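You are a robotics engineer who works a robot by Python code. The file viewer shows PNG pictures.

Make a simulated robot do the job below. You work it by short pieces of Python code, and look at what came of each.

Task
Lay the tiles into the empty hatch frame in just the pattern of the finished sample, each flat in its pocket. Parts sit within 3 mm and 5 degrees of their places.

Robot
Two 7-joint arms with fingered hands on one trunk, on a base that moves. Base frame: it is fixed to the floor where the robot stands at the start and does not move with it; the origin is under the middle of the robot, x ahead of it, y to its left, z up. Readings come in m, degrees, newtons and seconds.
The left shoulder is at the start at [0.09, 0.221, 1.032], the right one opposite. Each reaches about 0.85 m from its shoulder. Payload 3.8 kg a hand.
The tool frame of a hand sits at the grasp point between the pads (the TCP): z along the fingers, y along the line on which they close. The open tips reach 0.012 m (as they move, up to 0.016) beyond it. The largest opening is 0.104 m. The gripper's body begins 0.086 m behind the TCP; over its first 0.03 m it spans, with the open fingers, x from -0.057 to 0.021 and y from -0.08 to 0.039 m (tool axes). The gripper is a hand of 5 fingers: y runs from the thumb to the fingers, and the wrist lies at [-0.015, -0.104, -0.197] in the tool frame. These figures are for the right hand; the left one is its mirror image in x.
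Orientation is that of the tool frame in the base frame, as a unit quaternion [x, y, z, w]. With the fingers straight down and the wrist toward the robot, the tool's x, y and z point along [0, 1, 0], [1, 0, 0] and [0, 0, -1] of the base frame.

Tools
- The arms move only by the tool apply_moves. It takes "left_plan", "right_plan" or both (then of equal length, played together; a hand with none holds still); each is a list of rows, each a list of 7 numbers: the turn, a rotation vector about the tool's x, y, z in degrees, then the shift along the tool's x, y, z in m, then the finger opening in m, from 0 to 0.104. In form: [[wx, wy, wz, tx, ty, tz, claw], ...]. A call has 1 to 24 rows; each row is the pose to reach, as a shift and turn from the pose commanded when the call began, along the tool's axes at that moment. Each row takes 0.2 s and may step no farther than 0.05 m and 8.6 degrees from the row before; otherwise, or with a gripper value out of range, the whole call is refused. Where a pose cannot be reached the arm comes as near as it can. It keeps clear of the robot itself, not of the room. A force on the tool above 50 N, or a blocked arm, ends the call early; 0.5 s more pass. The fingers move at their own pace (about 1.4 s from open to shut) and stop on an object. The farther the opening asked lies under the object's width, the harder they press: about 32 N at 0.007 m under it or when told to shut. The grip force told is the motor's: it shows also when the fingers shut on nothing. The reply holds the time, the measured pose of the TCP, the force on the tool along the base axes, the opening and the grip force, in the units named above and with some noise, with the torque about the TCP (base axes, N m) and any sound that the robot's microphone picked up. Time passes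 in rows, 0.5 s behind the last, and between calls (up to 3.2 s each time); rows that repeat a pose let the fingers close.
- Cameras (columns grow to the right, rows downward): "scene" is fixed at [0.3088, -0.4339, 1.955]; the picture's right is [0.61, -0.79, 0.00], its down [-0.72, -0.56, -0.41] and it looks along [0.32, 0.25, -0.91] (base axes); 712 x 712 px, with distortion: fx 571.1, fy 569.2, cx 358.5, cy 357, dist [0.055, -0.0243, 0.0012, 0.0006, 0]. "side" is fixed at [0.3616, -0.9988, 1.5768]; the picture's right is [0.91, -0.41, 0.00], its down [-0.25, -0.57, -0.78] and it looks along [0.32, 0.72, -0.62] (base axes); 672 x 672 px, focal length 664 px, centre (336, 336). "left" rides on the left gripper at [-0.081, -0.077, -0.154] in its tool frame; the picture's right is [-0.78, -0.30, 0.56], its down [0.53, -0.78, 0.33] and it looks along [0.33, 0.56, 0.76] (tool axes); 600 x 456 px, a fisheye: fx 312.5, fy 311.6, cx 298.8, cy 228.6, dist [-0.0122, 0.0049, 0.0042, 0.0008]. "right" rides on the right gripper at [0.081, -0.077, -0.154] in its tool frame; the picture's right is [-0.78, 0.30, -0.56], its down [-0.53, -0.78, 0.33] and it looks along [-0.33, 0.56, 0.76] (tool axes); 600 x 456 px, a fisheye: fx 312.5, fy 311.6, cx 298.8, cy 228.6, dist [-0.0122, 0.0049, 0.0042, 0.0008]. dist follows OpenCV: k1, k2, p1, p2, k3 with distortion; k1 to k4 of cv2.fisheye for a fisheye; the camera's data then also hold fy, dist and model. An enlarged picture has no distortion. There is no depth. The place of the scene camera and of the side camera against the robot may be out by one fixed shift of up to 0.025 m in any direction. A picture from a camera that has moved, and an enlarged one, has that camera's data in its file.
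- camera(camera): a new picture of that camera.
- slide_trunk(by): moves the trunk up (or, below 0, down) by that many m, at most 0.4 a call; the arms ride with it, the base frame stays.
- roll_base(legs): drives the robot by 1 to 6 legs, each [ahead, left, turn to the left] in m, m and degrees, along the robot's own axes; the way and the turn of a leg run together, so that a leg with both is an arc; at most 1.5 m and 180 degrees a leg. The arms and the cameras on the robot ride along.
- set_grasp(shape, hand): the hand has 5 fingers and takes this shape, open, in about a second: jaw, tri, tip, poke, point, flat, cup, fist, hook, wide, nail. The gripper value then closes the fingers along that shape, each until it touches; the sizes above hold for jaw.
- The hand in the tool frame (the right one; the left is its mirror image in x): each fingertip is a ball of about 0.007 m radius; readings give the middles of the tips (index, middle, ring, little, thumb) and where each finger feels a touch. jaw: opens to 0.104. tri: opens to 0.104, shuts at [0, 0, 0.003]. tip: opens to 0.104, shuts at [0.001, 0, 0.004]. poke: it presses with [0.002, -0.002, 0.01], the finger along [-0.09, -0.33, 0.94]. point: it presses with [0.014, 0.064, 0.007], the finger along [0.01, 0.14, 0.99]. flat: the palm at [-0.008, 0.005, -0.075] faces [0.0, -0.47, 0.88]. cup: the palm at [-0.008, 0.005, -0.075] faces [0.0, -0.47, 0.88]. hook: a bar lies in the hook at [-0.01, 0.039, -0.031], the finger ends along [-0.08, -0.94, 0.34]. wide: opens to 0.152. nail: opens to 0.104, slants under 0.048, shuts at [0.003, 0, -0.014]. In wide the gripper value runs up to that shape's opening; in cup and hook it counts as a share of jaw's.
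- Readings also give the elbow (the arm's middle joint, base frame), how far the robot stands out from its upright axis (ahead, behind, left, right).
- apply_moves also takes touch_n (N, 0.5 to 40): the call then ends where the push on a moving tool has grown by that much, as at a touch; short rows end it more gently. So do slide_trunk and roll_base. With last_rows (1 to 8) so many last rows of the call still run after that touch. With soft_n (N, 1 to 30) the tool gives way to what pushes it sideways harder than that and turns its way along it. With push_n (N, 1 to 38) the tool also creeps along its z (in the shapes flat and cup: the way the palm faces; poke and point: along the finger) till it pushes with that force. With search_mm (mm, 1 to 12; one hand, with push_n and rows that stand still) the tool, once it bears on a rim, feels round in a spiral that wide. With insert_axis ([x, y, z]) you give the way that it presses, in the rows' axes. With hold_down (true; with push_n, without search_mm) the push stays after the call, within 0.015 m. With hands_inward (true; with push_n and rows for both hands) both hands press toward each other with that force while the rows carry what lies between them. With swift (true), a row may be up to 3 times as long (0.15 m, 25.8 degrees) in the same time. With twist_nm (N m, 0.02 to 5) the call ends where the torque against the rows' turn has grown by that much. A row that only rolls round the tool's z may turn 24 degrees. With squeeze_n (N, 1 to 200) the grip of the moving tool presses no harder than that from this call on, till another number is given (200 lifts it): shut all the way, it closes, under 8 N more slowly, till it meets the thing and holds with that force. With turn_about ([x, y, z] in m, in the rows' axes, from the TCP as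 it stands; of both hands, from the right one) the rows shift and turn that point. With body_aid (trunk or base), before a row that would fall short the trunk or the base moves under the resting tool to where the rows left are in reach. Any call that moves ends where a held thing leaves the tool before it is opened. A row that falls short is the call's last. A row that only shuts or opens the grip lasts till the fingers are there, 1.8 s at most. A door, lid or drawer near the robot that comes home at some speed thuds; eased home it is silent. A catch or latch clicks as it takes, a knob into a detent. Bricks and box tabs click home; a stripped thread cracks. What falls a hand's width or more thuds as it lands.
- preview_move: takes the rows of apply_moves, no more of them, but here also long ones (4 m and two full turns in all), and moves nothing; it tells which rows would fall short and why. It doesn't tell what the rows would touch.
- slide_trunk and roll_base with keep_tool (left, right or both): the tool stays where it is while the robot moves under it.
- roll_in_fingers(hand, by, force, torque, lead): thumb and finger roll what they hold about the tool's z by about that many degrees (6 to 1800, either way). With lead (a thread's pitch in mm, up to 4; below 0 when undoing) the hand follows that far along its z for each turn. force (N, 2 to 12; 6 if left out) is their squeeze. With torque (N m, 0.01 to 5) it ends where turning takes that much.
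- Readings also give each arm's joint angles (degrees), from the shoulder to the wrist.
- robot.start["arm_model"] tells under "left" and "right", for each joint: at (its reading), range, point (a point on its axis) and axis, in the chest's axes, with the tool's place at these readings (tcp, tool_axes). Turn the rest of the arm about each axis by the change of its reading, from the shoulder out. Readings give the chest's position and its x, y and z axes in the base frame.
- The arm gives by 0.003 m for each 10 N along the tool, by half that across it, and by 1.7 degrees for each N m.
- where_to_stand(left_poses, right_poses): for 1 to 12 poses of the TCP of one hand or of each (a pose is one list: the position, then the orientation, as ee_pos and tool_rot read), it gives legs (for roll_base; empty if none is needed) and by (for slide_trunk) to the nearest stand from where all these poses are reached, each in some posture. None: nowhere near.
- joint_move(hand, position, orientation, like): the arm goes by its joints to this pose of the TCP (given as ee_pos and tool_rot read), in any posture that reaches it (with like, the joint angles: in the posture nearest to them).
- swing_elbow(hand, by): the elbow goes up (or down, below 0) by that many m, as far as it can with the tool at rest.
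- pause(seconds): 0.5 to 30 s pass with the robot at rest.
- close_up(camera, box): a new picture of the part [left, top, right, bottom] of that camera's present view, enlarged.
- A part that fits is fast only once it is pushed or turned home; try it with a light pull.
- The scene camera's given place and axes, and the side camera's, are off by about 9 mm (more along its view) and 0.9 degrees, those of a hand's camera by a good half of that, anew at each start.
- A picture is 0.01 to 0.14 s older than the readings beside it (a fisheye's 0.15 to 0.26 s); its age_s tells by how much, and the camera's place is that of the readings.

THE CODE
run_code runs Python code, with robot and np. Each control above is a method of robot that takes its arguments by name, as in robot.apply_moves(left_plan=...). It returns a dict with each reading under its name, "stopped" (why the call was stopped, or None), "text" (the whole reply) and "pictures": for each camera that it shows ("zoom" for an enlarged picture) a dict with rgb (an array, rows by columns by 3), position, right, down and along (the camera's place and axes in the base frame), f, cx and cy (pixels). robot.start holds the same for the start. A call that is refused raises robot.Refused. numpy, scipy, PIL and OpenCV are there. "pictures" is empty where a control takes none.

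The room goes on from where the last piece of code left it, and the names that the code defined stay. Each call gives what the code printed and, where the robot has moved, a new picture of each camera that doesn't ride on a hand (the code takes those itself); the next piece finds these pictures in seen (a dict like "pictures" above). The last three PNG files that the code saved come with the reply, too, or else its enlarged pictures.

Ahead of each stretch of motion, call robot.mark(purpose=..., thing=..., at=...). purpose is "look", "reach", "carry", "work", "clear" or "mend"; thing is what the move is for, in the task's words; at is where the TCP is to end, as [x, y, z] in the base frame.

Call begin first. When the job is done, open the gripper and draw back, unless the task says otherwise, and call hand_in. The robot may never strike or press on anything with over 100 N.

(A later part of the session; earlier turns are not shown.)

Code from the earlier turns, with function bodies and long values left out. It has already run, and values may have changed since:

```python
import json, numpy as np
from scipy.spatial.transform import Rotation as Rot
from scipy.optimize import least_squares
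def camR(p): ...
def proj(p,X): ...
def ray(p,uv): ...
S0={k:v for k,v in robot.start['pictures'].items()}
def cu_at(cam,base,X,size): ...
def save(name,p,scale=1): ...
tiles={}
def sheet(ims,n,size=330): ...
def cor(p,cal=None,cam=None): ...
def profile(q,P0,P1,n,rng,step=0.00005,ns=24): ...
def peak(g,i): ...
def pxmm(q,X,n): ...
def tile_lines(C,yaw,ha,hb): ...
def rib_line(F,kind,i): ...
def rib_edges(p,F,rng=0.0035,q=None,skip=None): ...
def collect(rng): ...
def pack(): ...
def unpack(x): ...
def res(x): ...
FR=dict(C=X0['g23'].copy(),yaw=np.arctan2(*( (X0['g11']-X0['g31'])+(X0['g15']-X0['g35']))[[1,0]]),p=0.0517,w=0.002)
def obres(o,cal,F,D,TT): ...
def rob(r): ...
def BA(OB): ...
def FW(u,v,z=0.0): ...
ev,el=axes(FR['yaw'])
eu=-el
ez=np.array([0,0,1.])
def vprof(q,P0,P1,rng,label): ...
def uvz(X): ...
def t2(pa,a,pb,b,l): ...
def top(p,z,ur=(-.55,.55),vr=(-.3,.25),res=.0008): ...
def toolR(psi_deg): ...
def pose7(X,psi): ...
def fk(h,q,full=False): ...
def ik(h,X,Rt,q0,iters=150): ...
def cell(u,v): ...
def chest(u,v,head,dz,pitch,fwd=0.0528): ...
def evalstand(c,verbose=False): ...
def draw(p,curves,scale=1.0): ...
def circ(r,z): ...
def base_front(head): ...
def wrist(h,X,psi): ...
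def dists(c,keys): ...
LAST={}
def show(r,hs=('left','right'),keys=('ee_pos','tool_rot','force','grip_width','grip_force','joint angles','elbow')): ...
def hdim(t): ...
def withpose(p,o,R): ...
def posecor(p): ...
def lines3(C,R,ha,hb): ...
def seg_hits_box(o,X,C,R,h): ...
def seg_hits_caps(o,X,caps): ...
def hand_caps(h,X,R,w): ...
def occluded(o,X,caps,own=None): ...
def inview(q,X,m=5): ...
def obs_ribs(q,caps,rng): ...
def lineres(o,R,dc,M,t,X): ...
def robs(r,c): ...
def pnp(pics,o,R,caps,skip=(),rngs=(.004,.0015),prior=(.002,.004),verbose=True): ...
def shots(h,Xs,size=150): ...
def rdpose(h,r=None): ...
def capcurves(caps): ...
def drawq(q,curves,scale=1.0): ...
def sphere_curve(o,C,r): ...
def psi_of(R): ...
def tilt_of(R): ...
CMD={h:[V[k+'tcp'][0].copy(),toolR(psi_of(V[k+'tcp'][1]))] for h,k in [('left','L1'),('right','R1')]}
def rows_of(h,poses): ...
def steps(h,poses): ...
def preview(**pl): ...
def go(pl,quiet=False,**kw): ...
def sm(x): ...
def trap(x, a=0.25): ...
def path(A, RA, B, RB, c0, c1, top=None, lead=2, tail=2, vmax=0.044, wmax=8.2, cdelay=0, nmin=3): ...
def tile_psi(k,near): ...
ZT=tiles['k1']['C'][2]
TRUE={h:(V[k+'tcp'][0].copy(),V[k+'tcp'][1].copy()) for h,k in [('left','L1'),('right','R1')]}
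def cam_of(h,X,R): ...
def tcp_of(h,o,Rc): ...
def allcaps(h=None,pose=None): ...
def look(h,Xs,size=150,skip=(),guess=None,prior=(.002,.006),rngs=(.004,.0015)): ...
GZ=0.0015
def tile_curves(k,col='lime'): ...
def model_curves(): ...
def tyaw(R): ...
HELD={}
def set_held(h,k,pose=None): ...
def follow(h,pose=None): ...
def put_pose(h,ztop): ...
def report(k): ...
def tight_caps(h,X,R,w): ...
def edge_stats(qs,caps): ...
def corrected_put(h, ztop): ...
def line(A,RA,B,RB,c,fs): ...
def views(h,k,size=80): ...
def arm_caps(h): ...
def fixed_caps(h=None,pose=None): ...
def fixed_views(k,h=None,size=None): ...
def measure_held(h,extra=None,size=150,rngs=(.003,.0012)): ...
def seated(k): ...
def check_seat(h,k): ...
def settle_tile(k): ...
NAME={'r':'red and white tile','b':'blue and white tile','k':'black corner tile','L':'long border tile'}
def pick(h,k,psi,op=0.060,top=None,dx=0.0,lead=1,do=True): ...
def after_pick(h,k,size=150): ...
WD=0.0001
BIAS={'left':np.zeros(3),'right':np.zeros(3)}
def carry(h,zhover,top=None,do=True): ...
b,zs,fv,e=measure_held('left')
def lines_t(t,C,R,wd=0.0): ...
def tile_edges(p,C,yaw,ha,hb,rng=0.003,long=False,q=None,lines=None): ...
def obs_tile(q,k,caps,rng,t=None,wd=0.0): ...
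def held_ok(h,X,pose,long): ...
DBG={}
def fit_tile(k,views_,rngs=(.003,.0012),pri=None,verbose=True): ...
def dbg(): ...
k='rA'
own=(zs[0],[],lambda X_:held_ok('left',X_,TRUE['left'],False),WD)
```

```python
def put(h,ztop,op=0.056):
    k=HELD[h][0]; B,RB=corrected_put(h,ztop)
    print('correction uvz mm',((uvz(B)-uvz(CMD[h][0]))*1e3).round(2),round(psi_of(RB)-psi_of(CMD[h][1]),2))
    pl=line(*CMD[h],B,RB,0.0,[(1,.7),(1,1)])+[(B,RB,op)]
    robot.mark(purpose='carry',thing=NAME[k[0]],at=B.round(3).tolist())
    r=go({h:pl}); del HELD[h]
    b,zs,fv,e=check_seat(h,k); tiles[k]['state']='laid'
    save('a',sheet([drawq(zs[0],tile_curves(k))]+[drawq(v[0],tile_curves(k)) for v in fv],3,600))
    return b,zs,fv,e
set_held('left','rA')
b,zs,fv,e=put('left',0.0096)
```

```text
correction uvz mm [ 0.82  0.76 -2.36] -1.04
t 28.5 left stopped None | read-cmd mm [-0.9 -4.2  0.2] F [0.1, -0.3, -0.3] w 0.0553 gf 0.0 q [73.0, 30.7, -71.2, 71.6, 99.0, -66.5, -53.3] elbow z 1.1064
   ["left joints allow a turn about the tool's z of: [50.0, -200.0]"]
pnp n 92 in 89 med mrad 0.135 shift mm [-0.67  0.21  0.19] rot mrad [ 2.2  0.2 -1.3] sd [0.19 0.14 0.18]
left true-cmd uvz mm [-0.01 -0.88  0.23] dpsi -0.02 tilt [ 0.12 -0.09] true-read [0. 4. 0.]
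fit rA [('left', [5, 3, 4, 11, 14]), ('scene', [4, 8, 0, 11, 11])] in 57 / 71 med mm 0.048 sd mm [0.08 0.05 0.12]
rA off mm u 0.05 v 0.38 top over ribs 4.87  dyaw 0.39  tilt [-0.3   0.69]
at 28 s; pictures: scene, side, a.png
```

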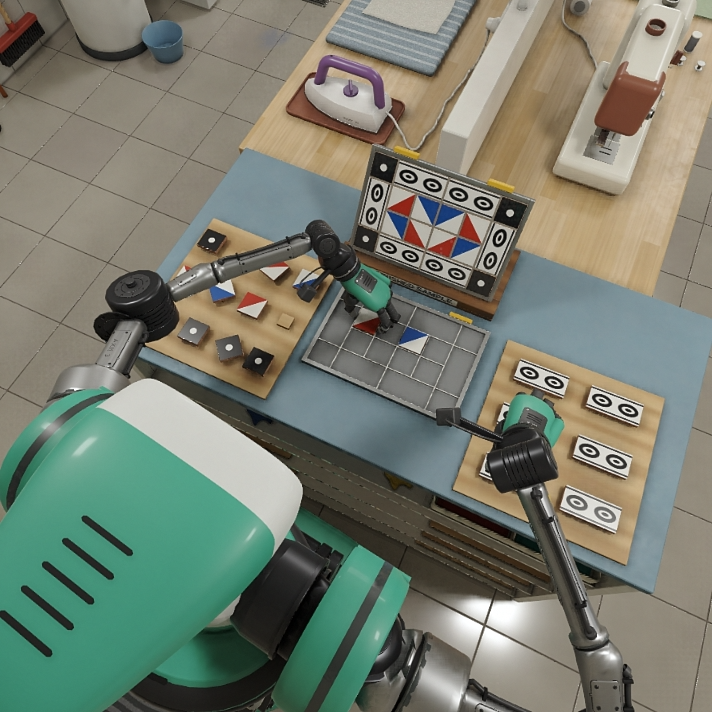

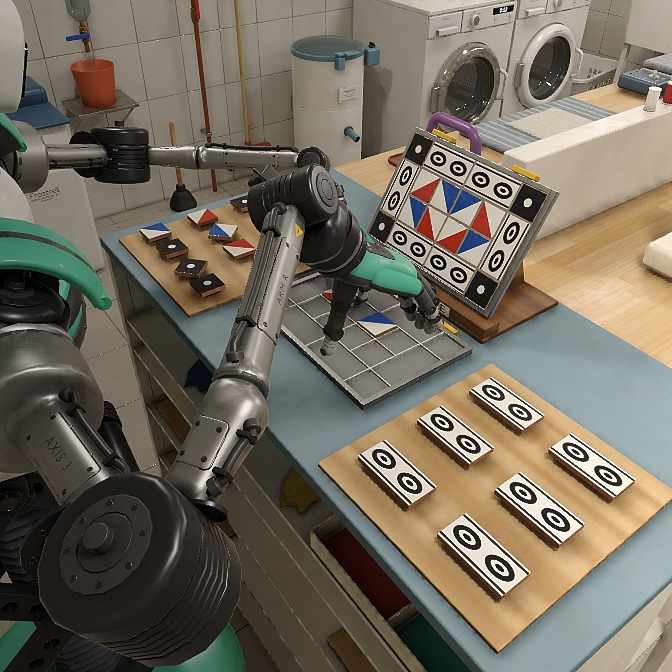

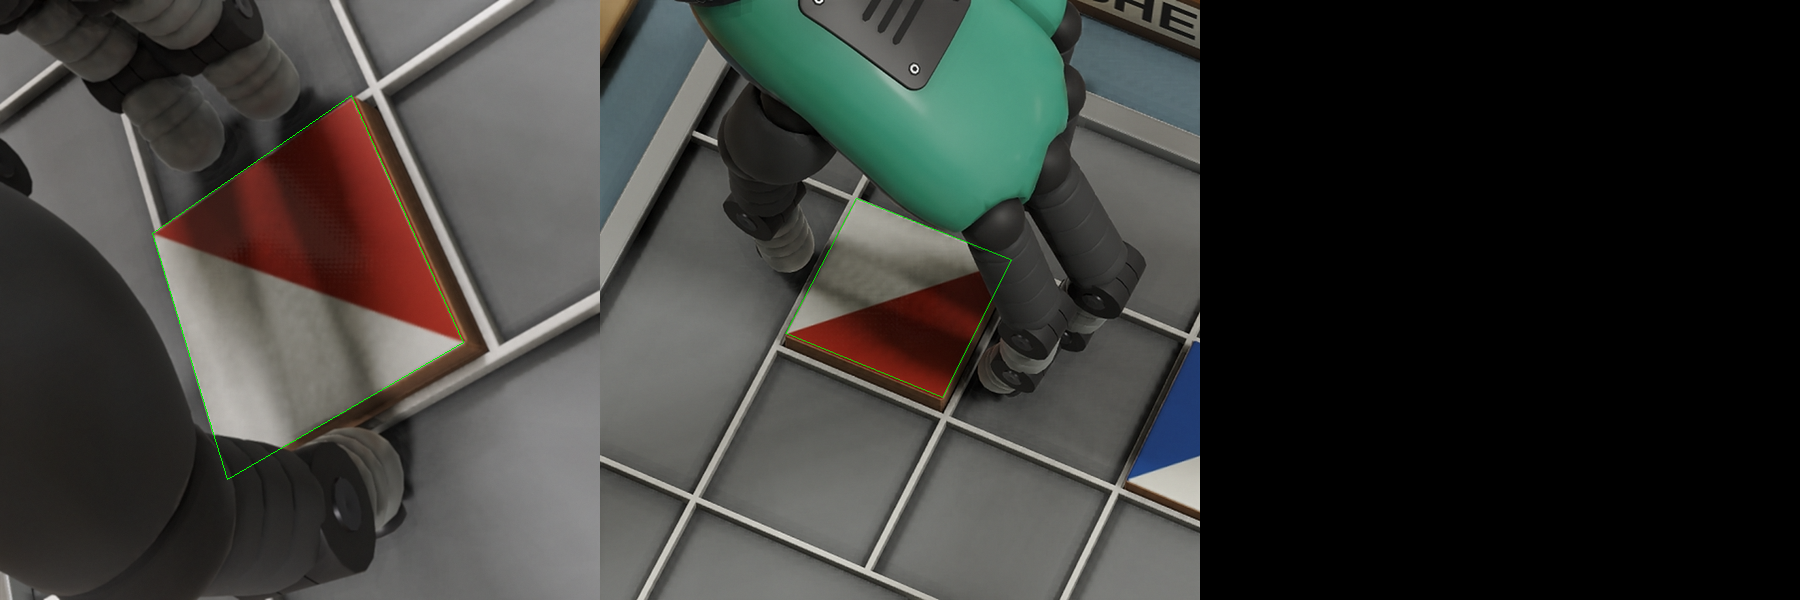

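```python
def gripped(h):
    return 0.040<LAST[h+'_grip_width']<0.048 and LAST[h+'_grip_force']>4
def fetch(h,k,psi,zhover,prev=None,**kw):
    r=pick(h,k,psi,**kw)
    if isinstance(r,list): print('NOT RUN'); return
    assert r['stopped'] is None and gripped(h)
    b,zs=after_pick(h,k)
    if prev: settle_tile(prev)
    c=HELD[h][1]; assert abs(c[0])<.004 and abs(c[1])<.003 and -.001<c[2]<.0035,c
    r=carry(h,zhover)
    if isinstance(r,list): print('NOT CARRIED'); return
    assert r['stopped'] is None and gripped(h)
    b,zs,fv,e=measure_held(h)
    save('a',sheet([drawq(zs[0],tile_curves(k))]+[drawq(v[0],tile_curves(k)) for v in fv],3,600))
    return b,zs,fv,e
out=fetch('left','bA',-90,0.012,prev='rA')
```

```text
bA 11 [0.043 0.234] every row is in reach
t 32.1 left stopped None | read-cmd mm [-0.2 -4.1 -0.9] F [-0.1, 0.6, -0.3] w 0.0437 gf 7.8 q [71.4, 43.1, -66.1, 64.4, 106.5, -75.2, -71.0] elbow z 1.119
   ['left_touch: [[-0.0089, 0.0245, 0.0042], [0.0091, 0.024, 0.0032], -, -, [0.0, -0.0254, 0.0034]]', "left joints allow a turn about the tool's z of: [40.0, -230.0]"]
pnp n 173 in 128 med mrad 0.246 shift mm [0.19 0.38 0.51] rot mrad [ 0.7  0.6 -1.4] sd [0.14 0.2  0.04]
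left true-cmd uvz mm [-0.25  0.08  0.45] dpsi 0.03 tilt [ 0.04 -0.08] true-read [0.2 4.3 1.3]
fit bA [('left', [5, 3, 5, 11, 14])] in 33 / 38 med mm 0.019 sd mm [0.17 0.12 0.28]
tile moved mm [-0.01  0.05 -0.11] 0.17 in hand [-0.08  0.2   2.06]
fit rA [('scene', [11, 11, 11, 11, 14])] in 55 / 58 med mm 0.043 sd mm [0.65 0.45 1.49]
rA off mm u -0.10 v 0.47 top over ribs 4.37  dyaw 0.17  tilt [-0.23 -0.55]
bA 18 [0.019 7.812] psi -0.1 every row is in reach
t 35.9 left stopped None | read-cmd mm [-1.  -4.8 -0. ] F [-0.3, 0.3, -0.7] w 0.0428 gf 8.2 q [75.9, 22.8, -82.5, 91.4, 36.4, -80.1, 76.2] elbow z 1.1126
   ['left_touch: [[-0.0072, 0.0246, 0.0044], [0.0094, 0.0241, 0.0039], -, -, [-0.0001, -0.0248, 0.0032]]', "left joints allow a turn about the tool's z of: [130.0, -90.0]"]
pnp n 150 in 121 med mrad 0.276 shift mm [-1.18 -0.65  1.8 ] rot mrad [ 1.8 -5.7  0.9] sd [0.21 0.2  0.15]
left true-cmd uvz mm [-0.3  -0.67  2.48] dpsi 0.01 tilt [-0.25  0.24] true-read [0.3 4.9 2.5]
fit bA [('left', [5, 3, 5, 11, 14])] in 35 / 38 med mm 0.016 sd mm [0.21 0.33 0.59]
bA off mm u -0.03 v -1.56 top over ribs 15.10  dyaw -0.64  tilt [0.89 0.33]
fit bA [('left', [5, 3, 5, 11, 14])] in 35 / 38 med mm 0.012 sd mm [0.21 0.34 0.6 ]
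in hand mm [-0.33 -0.67  1.47] was [-0.08  0.2   2.06]
bA off mm u -0.06 v -1.53 top over ribs 15.07  dyaw -0.65  tilt [1.07 0.39]
at 36 s; pictures: scene, side, a.png
```

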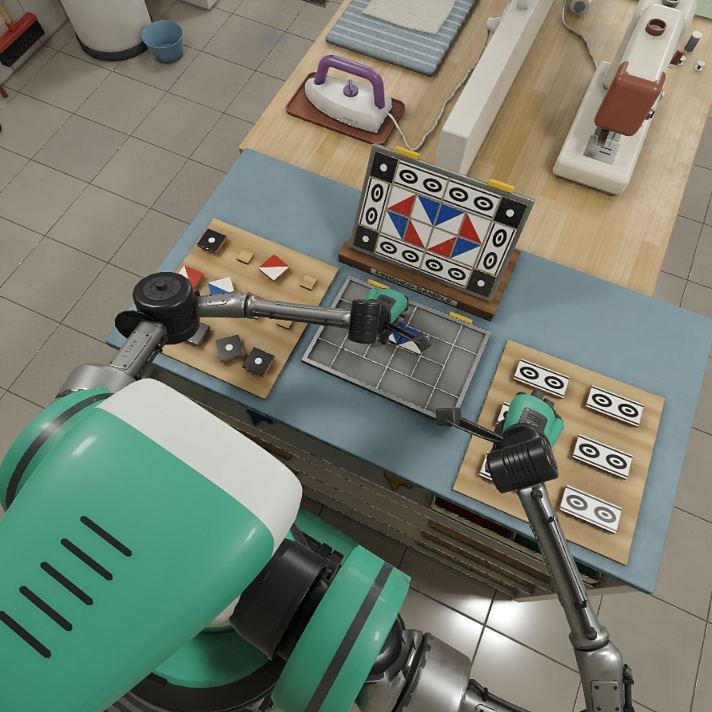

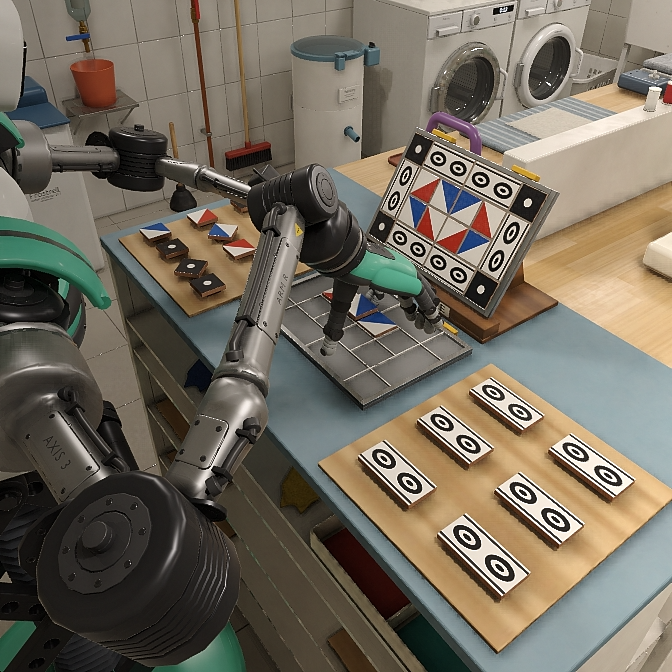

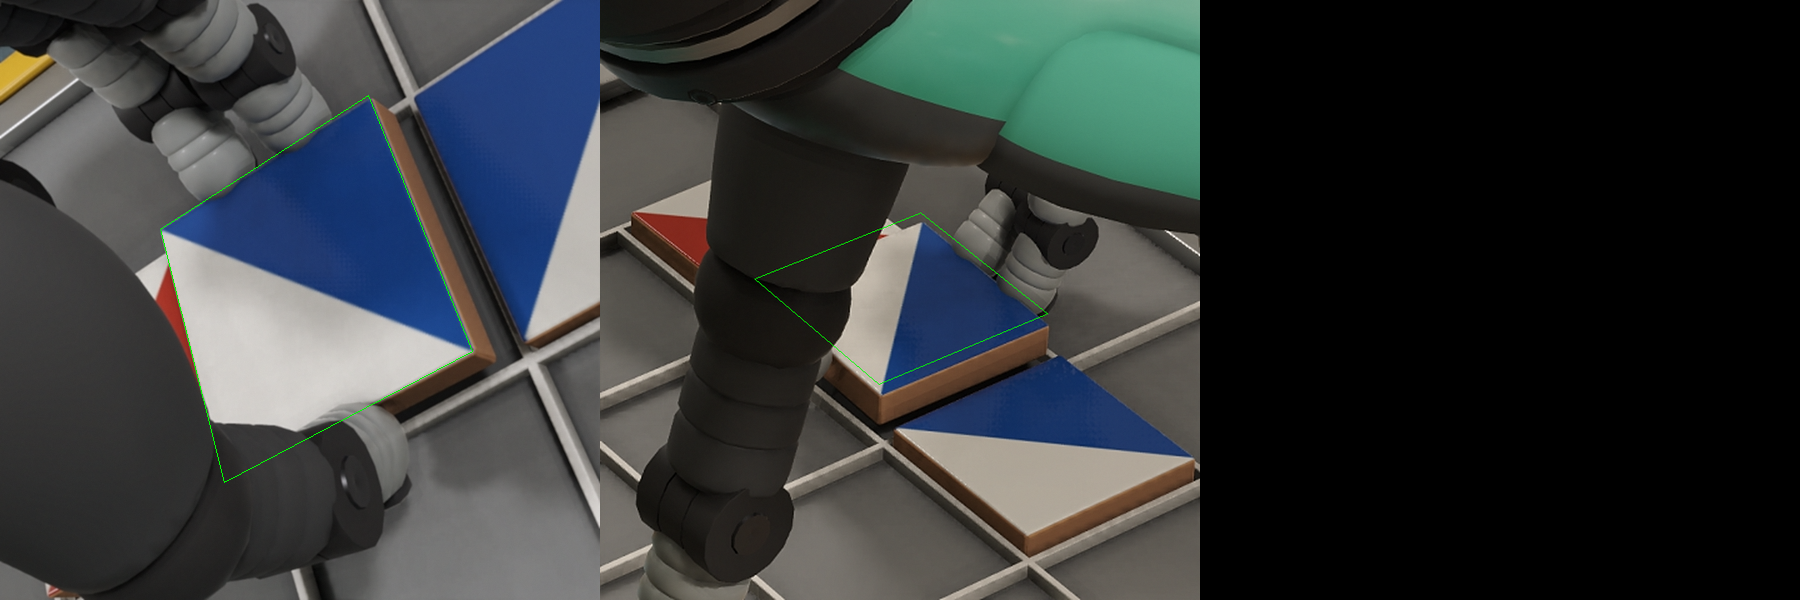

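```python
b,zs,fv,e=out; h='left'; k='bA'; follow(h)
o0,R0=cam_of(h,*CMD[h]); caps=allcaps(h,CMD[h])
def pr(o,R):
    X,Rt=tcp_of(h,o,R); d=X-CMD[h][0]; print('   true-cmd',(np.array([d@eu,d@ev,d[2]])*1e3).round(2),tilt_of(Rt).round(2))
o,R=pnp(zs,o0,R0,caps,skip=list(tiles),prior=(.002,.006)); pr(o,R)
ims=[]
for z in zs:
    q=withpose(z,o,R); ob=obs_ribs(q,caps,.0015); cv=model_curves()
    if ob: cv+=[(np.array([X,X+ez*.002]),'yellow') for X in ob['X']]
    ims.append(drawq(q,cv))
    for kk in ('bC','rA'):
        ot=obs_tile(q,kk,caps,.002)
        if ot: r_=lineres(o,R,ot['dc'],ot['M'],ot['t'],ot['X'])*200; print(kk,{int(j):np.median(r_[ot['j']==j]).round(2) for j in set(ot['j'])})
save('a',sheet(ims,3,500))
print(tiles['bC']['C']-FW(.5*FR['p'],.5*FR['p']),tiles['bC']['R'][:,2])
```

```text
pnp n 41 in 41 med mrad 0.05 shift mm [-0.95 -0.02  2.12] rot mrad [ 0.9 -2.4  0.2] sd [0.26 0.19 0.13]
   true-cmd [-0.45 -0.65  2.4 ] [-0.1   0.11]
bC {0: np.float64(-0.37), 2: np.float64(0.0), 3: np.float64(0.04), 4: np.float64(-0.25)}
bC {0: np.float64(-0.38), 1: np.float64(-0.14), 3: np.float64(0.05), 4: np.float64(-0.23)}
bC {1: np.float64(-0.1), 2: np.float64(0.0), 3: np.float64(0.0), 4: np.float64(-0.31)}
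bC {0: np.float64(-0.39), 3: np.float64(0.03)}
bC {1: np.float64(-0.09), 3: np.float64(-0.01), 4: np.float64(-0.32)}
[-0.001  -0.0002  0.005 ] [-0.0027 -0.0005  1.    ]
at 36 s; pictures: a.png
```

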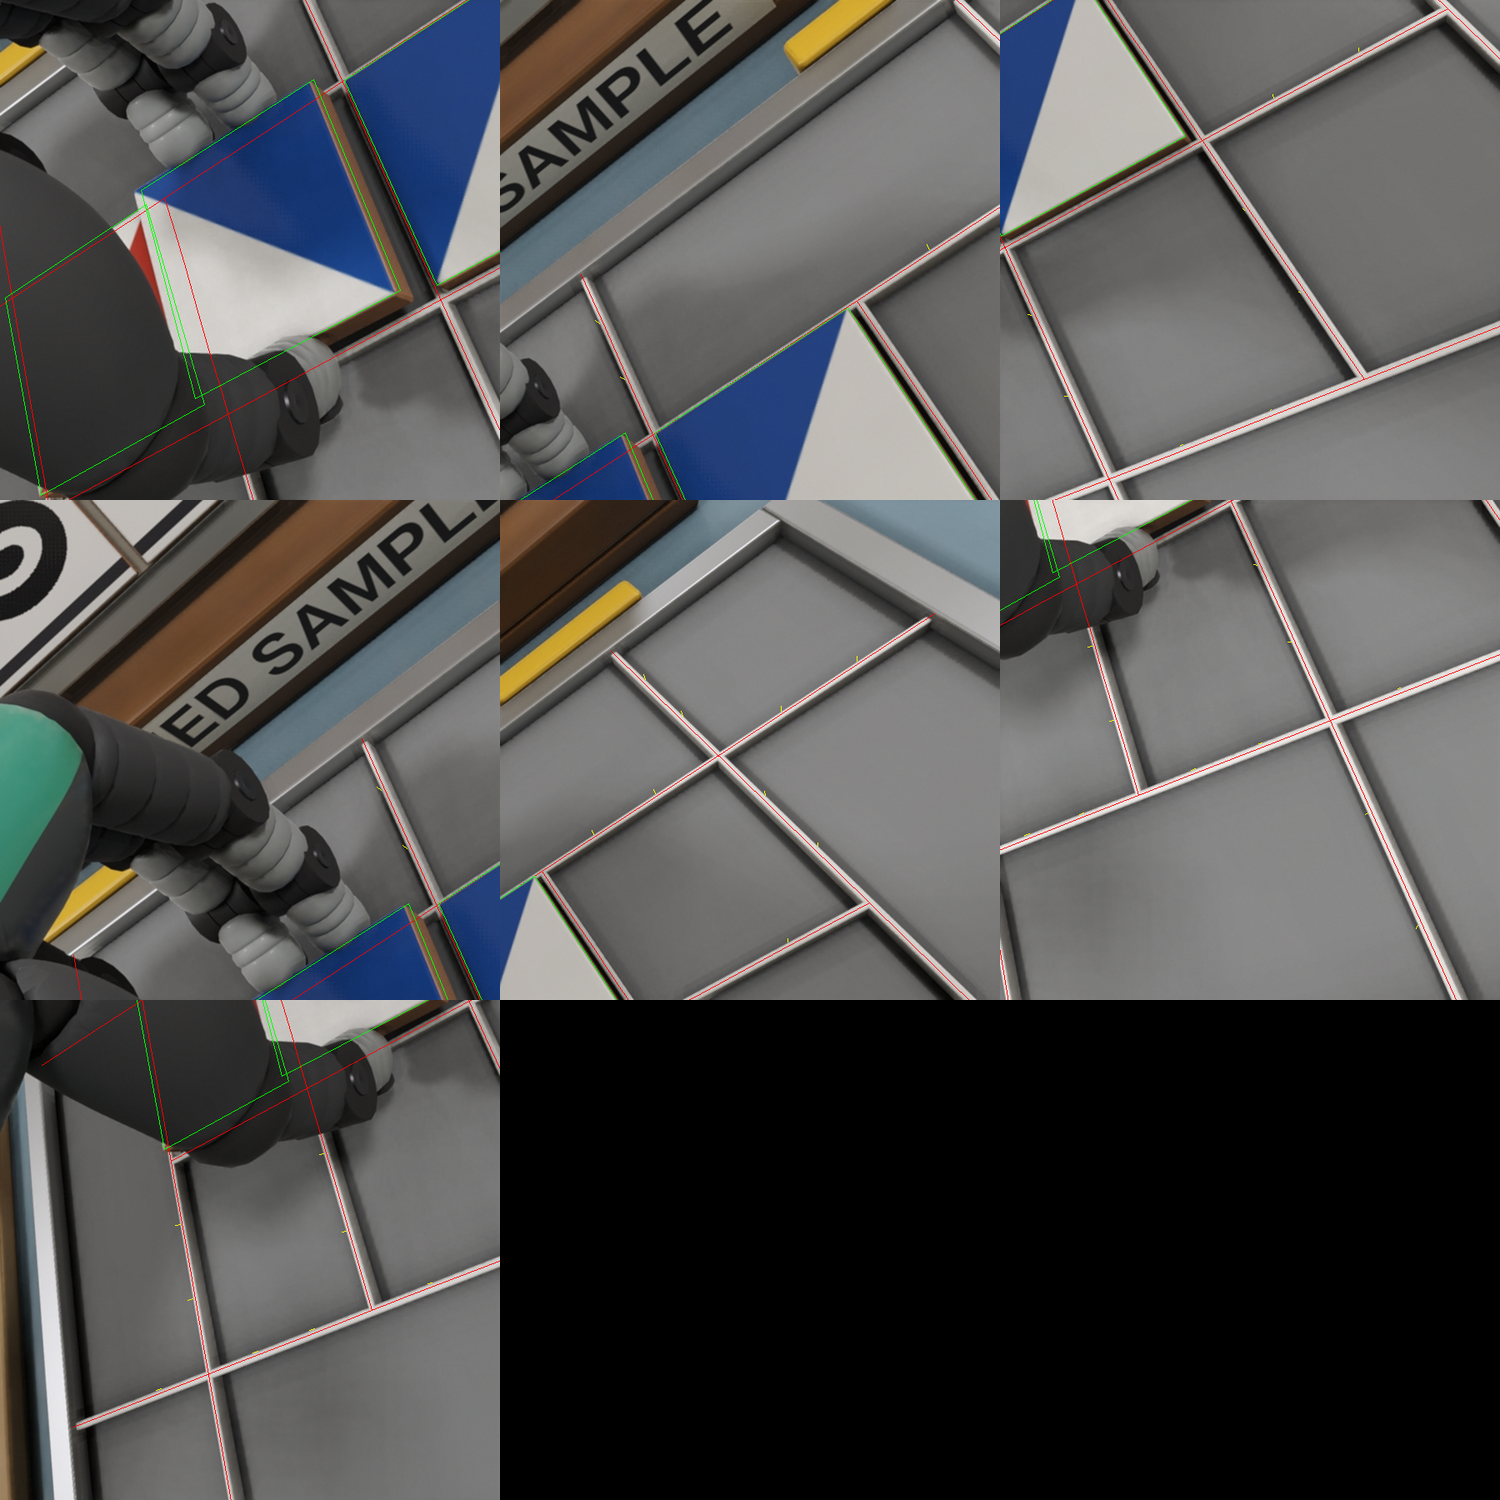

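```python
print([z['age_s'] for z in zs], b['age_s'], [v[0]['age_s'] for v in fv])
b2=robot.camera(camera='left'); print(b2['text'],b2['taken'],{kk:vv for kk,vv in b2['pictures']['left'].items() if kk in('position','age_s')}, b['age_s'])
X,R=CMD[h]
b3,zs3=look(h,[tiles[k]['C']]+[X+R@np.array([-a,b_,0.012]) for a,b_ in [(.07,-.04),(.12,.02),(0,-.08),(-.05,-.06)]],150,skip=list(tiles))
follow(h); sv=cor(cu_at('side',cor(S0['side']),tiles[k]['C'],80))
C,R_=fit_tile(k,[(sv,tight_caps('left',*CMD[h],.044),None,0)],(.003,.0012),pri=(.001,.003,.01)); tiles[k]['C'],tiles[k]['R']=C,R_; report(k); dbg()
save('a',drawq(sv,tile_curves(k)))
```

```text
[0.213, 0.213, 0.213, 0.213, 0.213, 0.213, 0.213] 0.213 [0.036]
taken  {'position': array([ 0.7256, -0.2562,  1.0617]), 'age_s': 0.213} 0.213
pnp n 36 in 36 med mrad 0.054 shift mm [-0.9  -0.01  2.13] rot mrad [ 0.7 -2.2  0.3] sd [0.35 0.21 0.17]
left true-cmd uvz mm [-0.45 -0.65  2.39] dpsi 0.01 tilt [-0.1   0.09] true-read [0.2 5.1 2.4]
fit bA [('side', [11, 3, 3, 11, 14])] in 37 / 42 med mm 0.031 sd mm [0.43 0.86 0.69]
bA off mm u 0.08 v -1.37 top over ribs 12.24  dyaw -0.54  tilt [1.69 0.63]
side {0: [-0.23, 0.04, 0.01, 0.6, -0.27, 0.03, -0.01, 0.5, 0.03, -0.07, -0.07], 1: [-0.08, -0.07, -0.05], 2: [-0.59, 0.08, 0.09], 3: [-0.02, -0.03, -0.04, -0.05, -0.05, -0.04, -0.04, -0.03, -0.02, -0.02, -0.02], 4: [0.03, 0.03, 0.03, 0.03, 0.04, 0.03, 0.03, 0.03, 0.02, 0.02, 0.0, 0.01, -0.0, -0.02]}
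at 36 s; pictures: a.png
```

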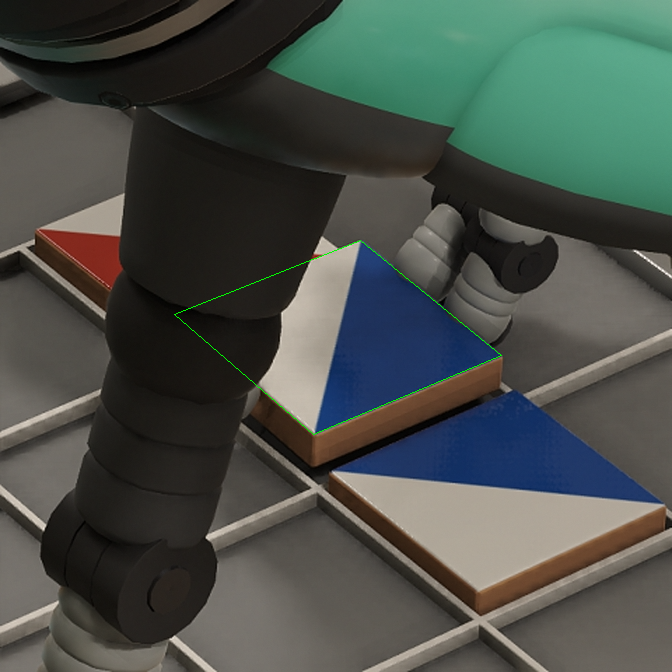

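```python
tiles[k]['C']=FW(-.5*FR['p']+0.00003,.5*FR['p']-0.00146,0.0124)
TRUE[h]=(np.r_[TRUE[h][0][:2],CMD[h][0][2]],TRUE[h][1]); set_held(h,k); print(HELD[h][1])
b,zs,fv,e=put('left',0.0096)
```

```text
[-0.0006 -0.0006  0.0017]
correction uvz mm [-0.04  1.45 -2.8 ] 0.54
t 37.8 left stopped None | read-cmd mm [-0.8 -2.4 -0. ] F [0.3, 0.1, -0.7] w 0.0566 gf 0.2 q [75.6, 22.6, -82.6, 90.8, 36.1, -80.0, 76.5] elbow z 1.1118
   ["left joints allow a turn about the tool's z of: [130.0, -90.0]"]
pnp n 147 in 126 med mrad 0.353 shift mm [-1.41 -0.91 -0.55] rot mrad [ 4.  -7.1  1.4] sd [0.21 0.19 0.16]
left true-cmd uvz mm [-0.15 -0.5   0.38] dpsi -0.05 tilt [-0.3   0.37] true-read [0.3 2.4 0.4]
fit bA [('left', [5, 3, 5, 11, 14]), ('side', [0, 1, 0, 6, 4])] in 49 / 49 med mm 0.032 sd mm [0.09 0.13 0.19]
bA off mm u -0.45 v 0.51 top over ribs 4.79  dyaw -0.48  tilt [0.09 0.37]
at 38 s; pictures: scene, side, a.png
```

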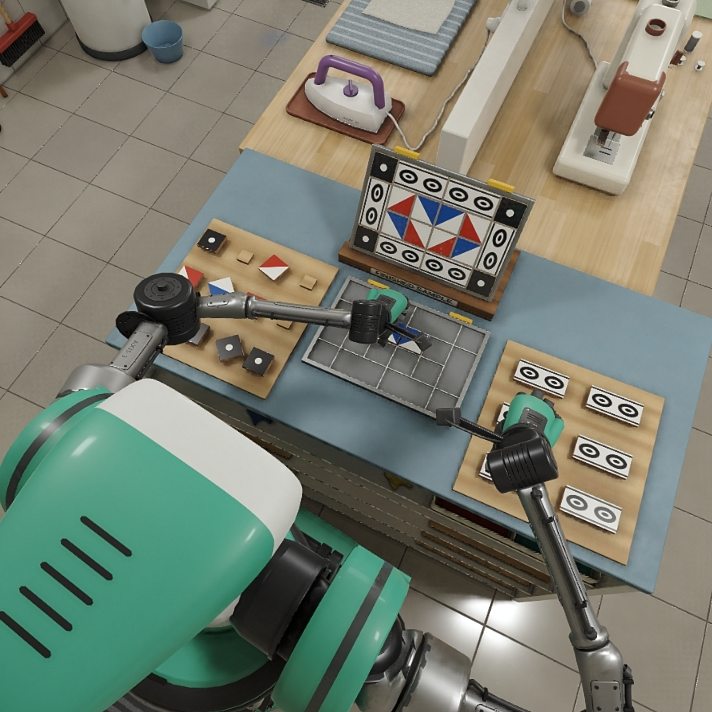

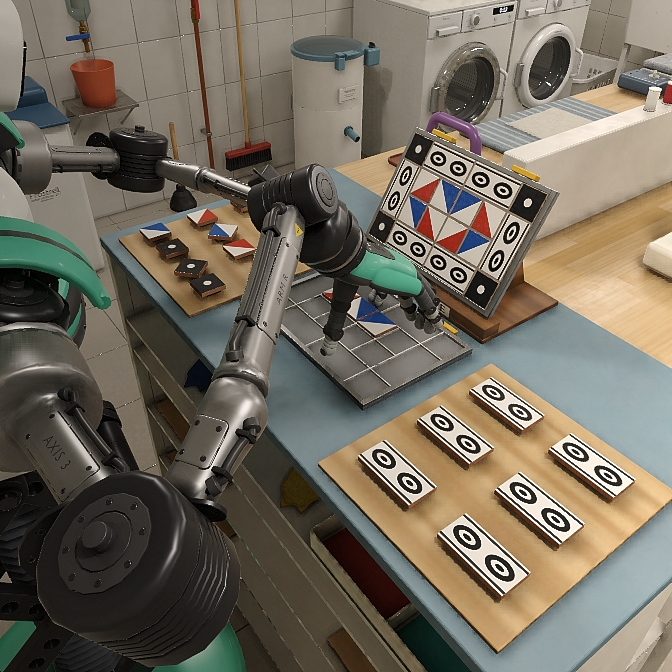

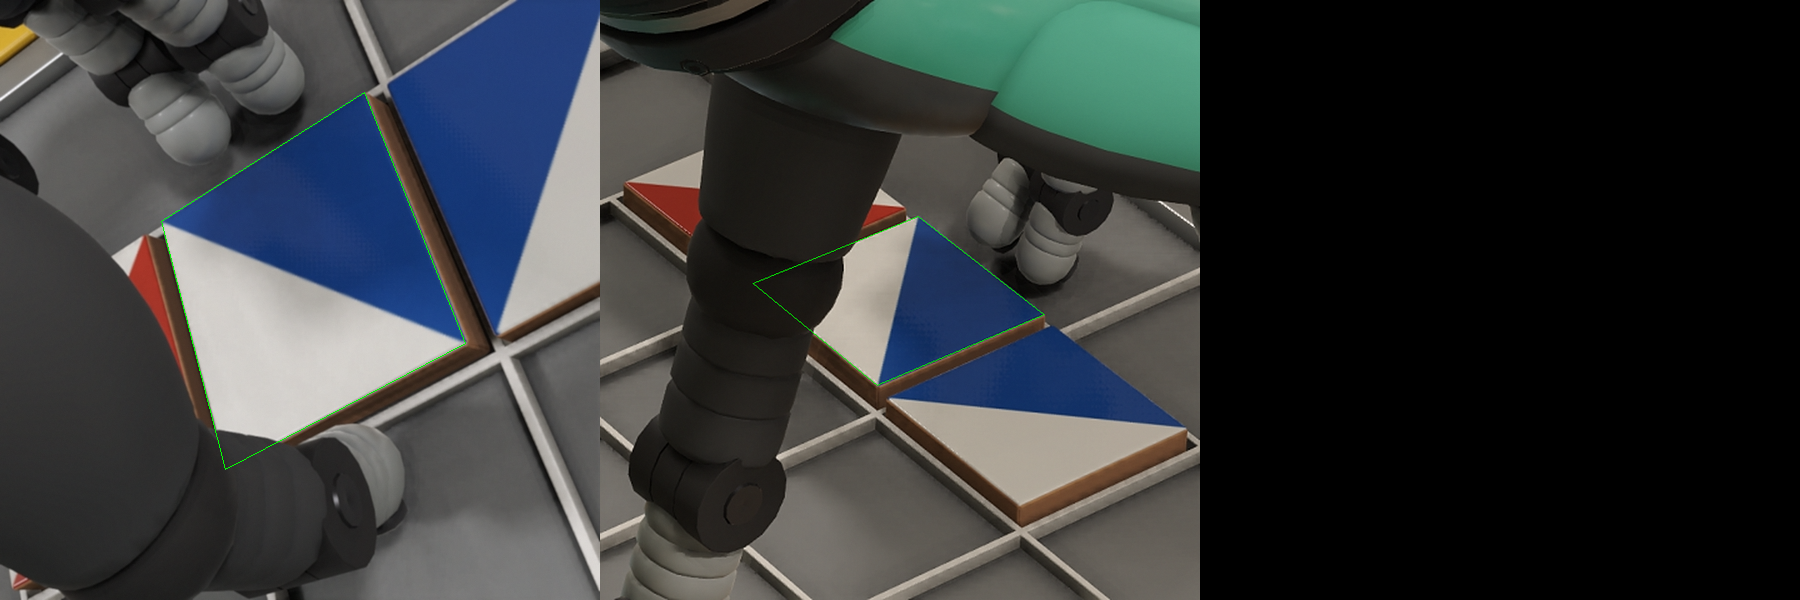

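```python
def pnp(pics,o,R,caps,skip=(),rngs=(.004,.0015),prior=(.002,.004),verbose=True):
    o0,R0=o.copy(),R.copy()
    for rng in rngs:
        ob=[]
        for p in pics:
            q=withpose(p,o,R); ob.append(obs_ribs(q,caps,rng))
            for k,t in tiles.items():
                if k not in skip and t['state'] in('tray','laid') and inview(q,t['C'],80) and pxmm(q,t['C'],t['R'][:,0])>1.5 and pxmm(q,t['C'],t['R'][:,1])>1.5: ob.append(obs_tile(q,k,caps,rng,wd=WD))
        ob=[x for x in ob if x]; A={f:np.concatenate([x[f] for x in ob]) for f in ('dc','M','t','X')}
        isr=np.concatenate([np.full(len(x['X']),x['k']=='F') for x in ob]); sg=np.where(isr,.0003,.002)
        x=np.r_[o-o0,Rot.from_matrix(R0.T@R).as_rotvec()]
        for c in (10,3,1):
            f=lambda x:np.r_[robs(lineres(o0+x[:3],R0@Rot.from_rotvec(x[3:]).as_matrix(),**A)/sg,c*np.where(isr,1.5,.5)),x[:3]/prior[0],x[3:]/prior[1]]
            s=least_squares(f,x,x_scale=.001); x=s.x
        o=o0+x[:3]; R=R0@Rot.from_rotvec(x[3:]).as_matrix()
    r=np.abs(lineres(o,R,**A))*1e3; sd=np.sqrt(np.diag(np.linalg.inv(s.jac.T@s.jac)))
    if verbose: print('pnp ribs',int(isr.sum()),round(np.median(r[isr]),2) if isr.any() else None,'tile edges',int((~isr).sum()),round(np.median(r[~isr]),2) if (~isr).any() else None,'sd',(sd[:3]*1e3).round(2))
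    return o,R
def soften(pl):
    # ease the last millimetres: the closing rows of the sink become 0.3, 0.09, 0.015 and 0 of its height
    pl=list(pl); B=pl[-1][0]; H=max(p[0][2] for p in pl)-B[2]
    z=lambda p,f:(np.r_[p[0][:2],B[2]+H*f],p[1],p[2])
    return pl[:-3]+[z(pl[-3],.33),z(pl[-2],.10),z(pl[-1],.015),pl[-1]]
def carry(h,zhover,top=None,do=True):
    k=HELD[h][0]; HELD[h][1][1]=CY[h]; B,RB=put_pose(h,zhover); B=B-BIAS[h]
    pl=soften(path(*CMD[h],B,RB,0.0,0.0,top=top or ZT+0.045,lead=1,tail=2))
    pv=preview(**{h:pl}).split('\n')[0]; print(k,len(pl),np.round(steps(h,pl),3),'psi',round(psi_of(RB),1),pv)
    if not do or not pv.startswith('every row is in reach'): return pl
    robot.mark(purpose='carry',thing=NAME[k[0]],at=(B-[0,0,.003]).round(3).tolist())
    r=go({h:pl}); follow(h); return r
CY={'left':-0.0006,'right':-0.0006}; BIAS['left']=-0.0005*ev-0.0002*eu
out=fetch('left','rB',-107,0.012,prev='bA')
```

```text
rB 21 [0.022 7.973] every row is in reach
t 43.4 left stopped None | read-cmd mm [ 1.  -3.2  0.4] F [-0.9, -0.5, -0.5] w 0.0436 gf 8.0 q [76.2, 39.9, -67.6, 44.4, 109.6, -92.7, -99.2] elbow z 1.132
   ['left_touch: [[-0.0087, 0.023, 0.0044], [0.0081, 0.0236, 0.0039], -, -, [-0.0002, -0.024, 0.0029]]', "left joints allow a turn about the tool's z of: [20.0, -250.0]"]
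pnp ribs 0 None tile edges 143 0.42 sd [0.5  0.41 0.37]
left true-cmd uvz mm [-0.36 -0.1   0.38] dpsi 0.13 tilt [ 0.11 -0.13] true-read [-1.1  3.6 -0. ]
fit rB [('left', [3, 5, 11, 5, 14])] in 38 / 38 med mm 0.013 sd mm [0.13 0.16 0.27]
tile moved mm [ 0.19 -0.03 -0.1 ] 0.72 in hand [0.39 0.32 1.98]
fit bA [('side', [0, 1, 0, 6, 4]), ('scene', [11, 11, 11, 11, 14])] in 60 / 69 med mm 0.05 sd mm [0.15 0.13 0.32]
bA off mm u -0.19 v 0.06 top over ribs 5.47  dyaw -0.24  tilt [1.06 0.28]
rB 20 [0.029 7.9  ] psi -0.6 every row is in reach
t 48.0 left stopped None | read-cmd mm [-1.1 -3.6 -0.9] F [0.2, 0.5, 0.6] w 0.0436 gf 8.5 q [80.3, 2.9, -87.3, 71.3, 39.2, -77.9, 78.4] elbow z 1.1276
   ['left_touch: [[-0.0081, 0.0232, 0.0037], [0.0083, 0.0232, 0.0027], -, -, [0.0, -0.0255, 0.0029]]', "left joints allow a turn about the tool's z of: [100.0, -50.0]"]
pnp ribs 29 0.02 tile edges 1 0.85 sd [0.23 0.17 0.17]
left true-cmd uvz mm [-0.92 -0.31 -0.02] dpsi -0.11 tilt [-0.18  0.07] true-read [0.6 4.4 0.9]
fit rB [('left', [3, 5, 11, 5, 14])] in 36 / 38 med mm 0.02 sd mm [0.2  0.29 0.51]
rB off mm u -0.74 v 0.11 top over ribs 12.51  dyaw -0.81  tilt [1.06 0.49]
fit rB [('left', [3, 5, 11, 5, 14]), ('side', [3, 1, 11, 0, 13])] in 63 / 66 med mm 0.063 sd mm [0.11 0.14 0.19]
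in hand mm [ 0.77 -0.17  2.22] was [ 0.39 -0.6   1.98]
rB off mm u -1.10 v 0.62 top over ribs 11.74  dyaw -0.66  tilt [1.71 0.63]
at 48 s; pictures: scene, side, a.png
```

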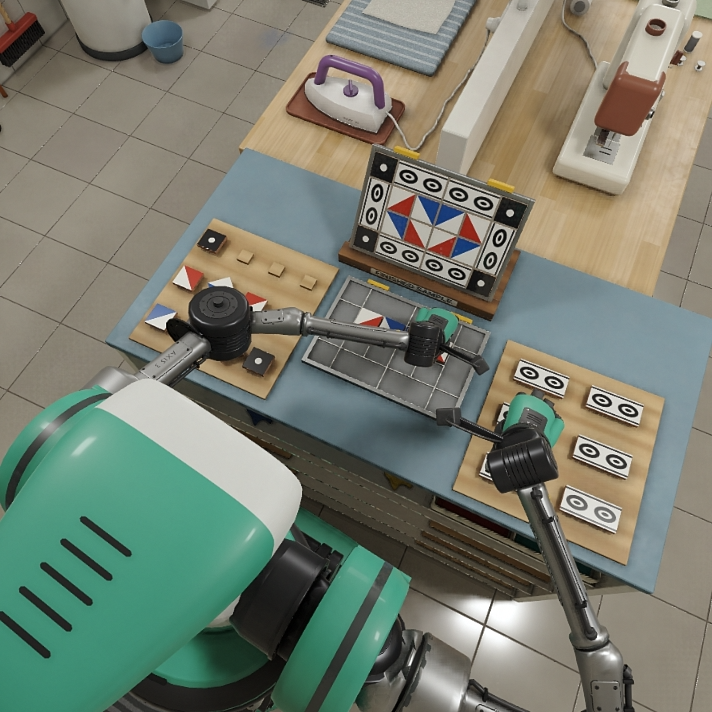

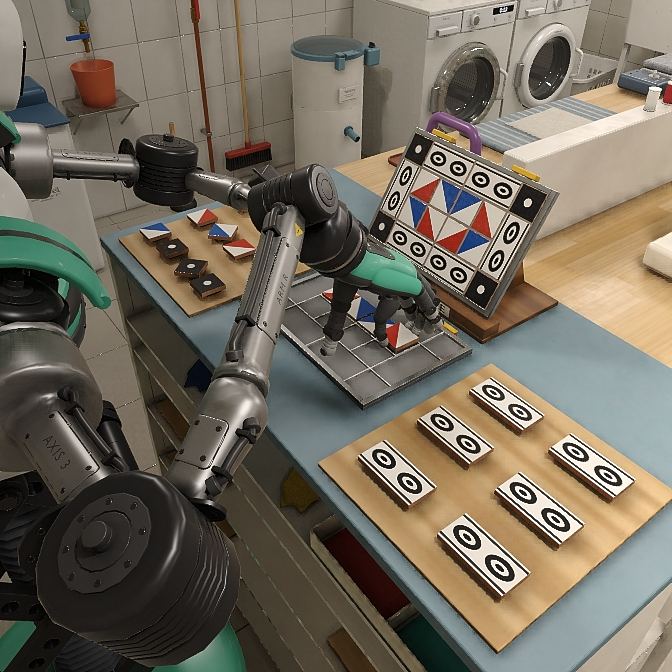

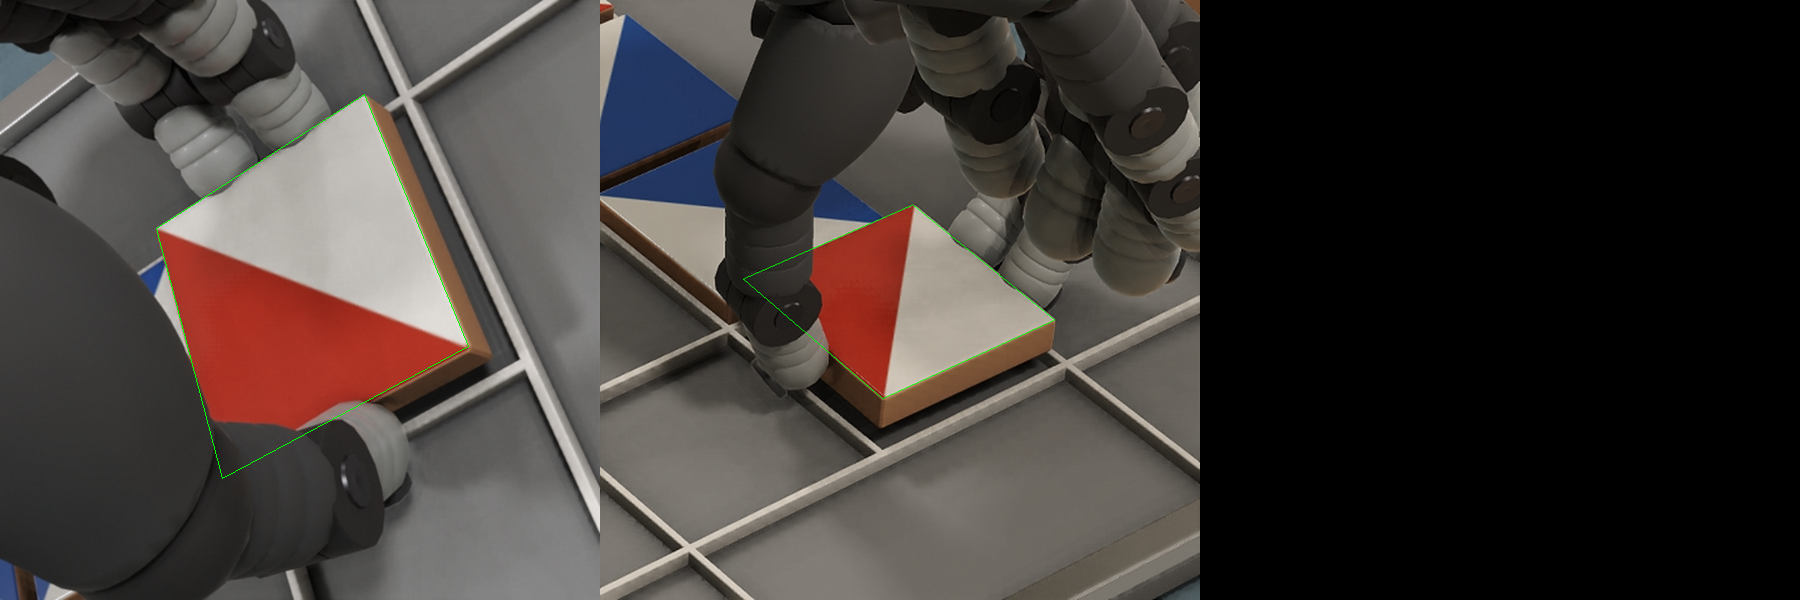

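```python
tiles['rB']['C']=FW(1.5*FR['p']-0.00095,.5*FR['p']+0.0004,0.0119); set_held('left','rB')
b,zs,fv,e=put('left',0.0094)
```

```text
correction uvz mm [ 0.95 -0.39 -2.5 ] 0.66
t 49.8 left stopped None | read-cmd mm [-0.8 -3.1 -1.3] F [0.6, -0.9, -0.1] w 0.056 gf 0.0 q [80.1, 2.5, -87.4, 70.8, 38.8, -78.1, 79.0] elbow z 1.1259
   ["left joints allow a turn about the tool's z of: [100.0, -40.0]"]
pnp ribs 25 0.05 tile edges 0 None sd [0.24 0.17 0.17]
left true-cmd uvz mm [-0.7  -0.66 -0.12] dpsi -0.23 tilt [-0.1   0.03] true-read [0.  3.6 1.2]
fit rB [('left', [3, 6, 11, 5, 14]), ('side', [4, 11, 11, 1, 14])] in 76 / 80 med mm 0.024 sd mm [0.09 0.13 0.17]
rB off mm u -0.63 v -0.26 top over ribs 4.63  dyaw -0.34  tilt [0.27 0.05]
at 50 s; pictures: scene, side, a.png
```

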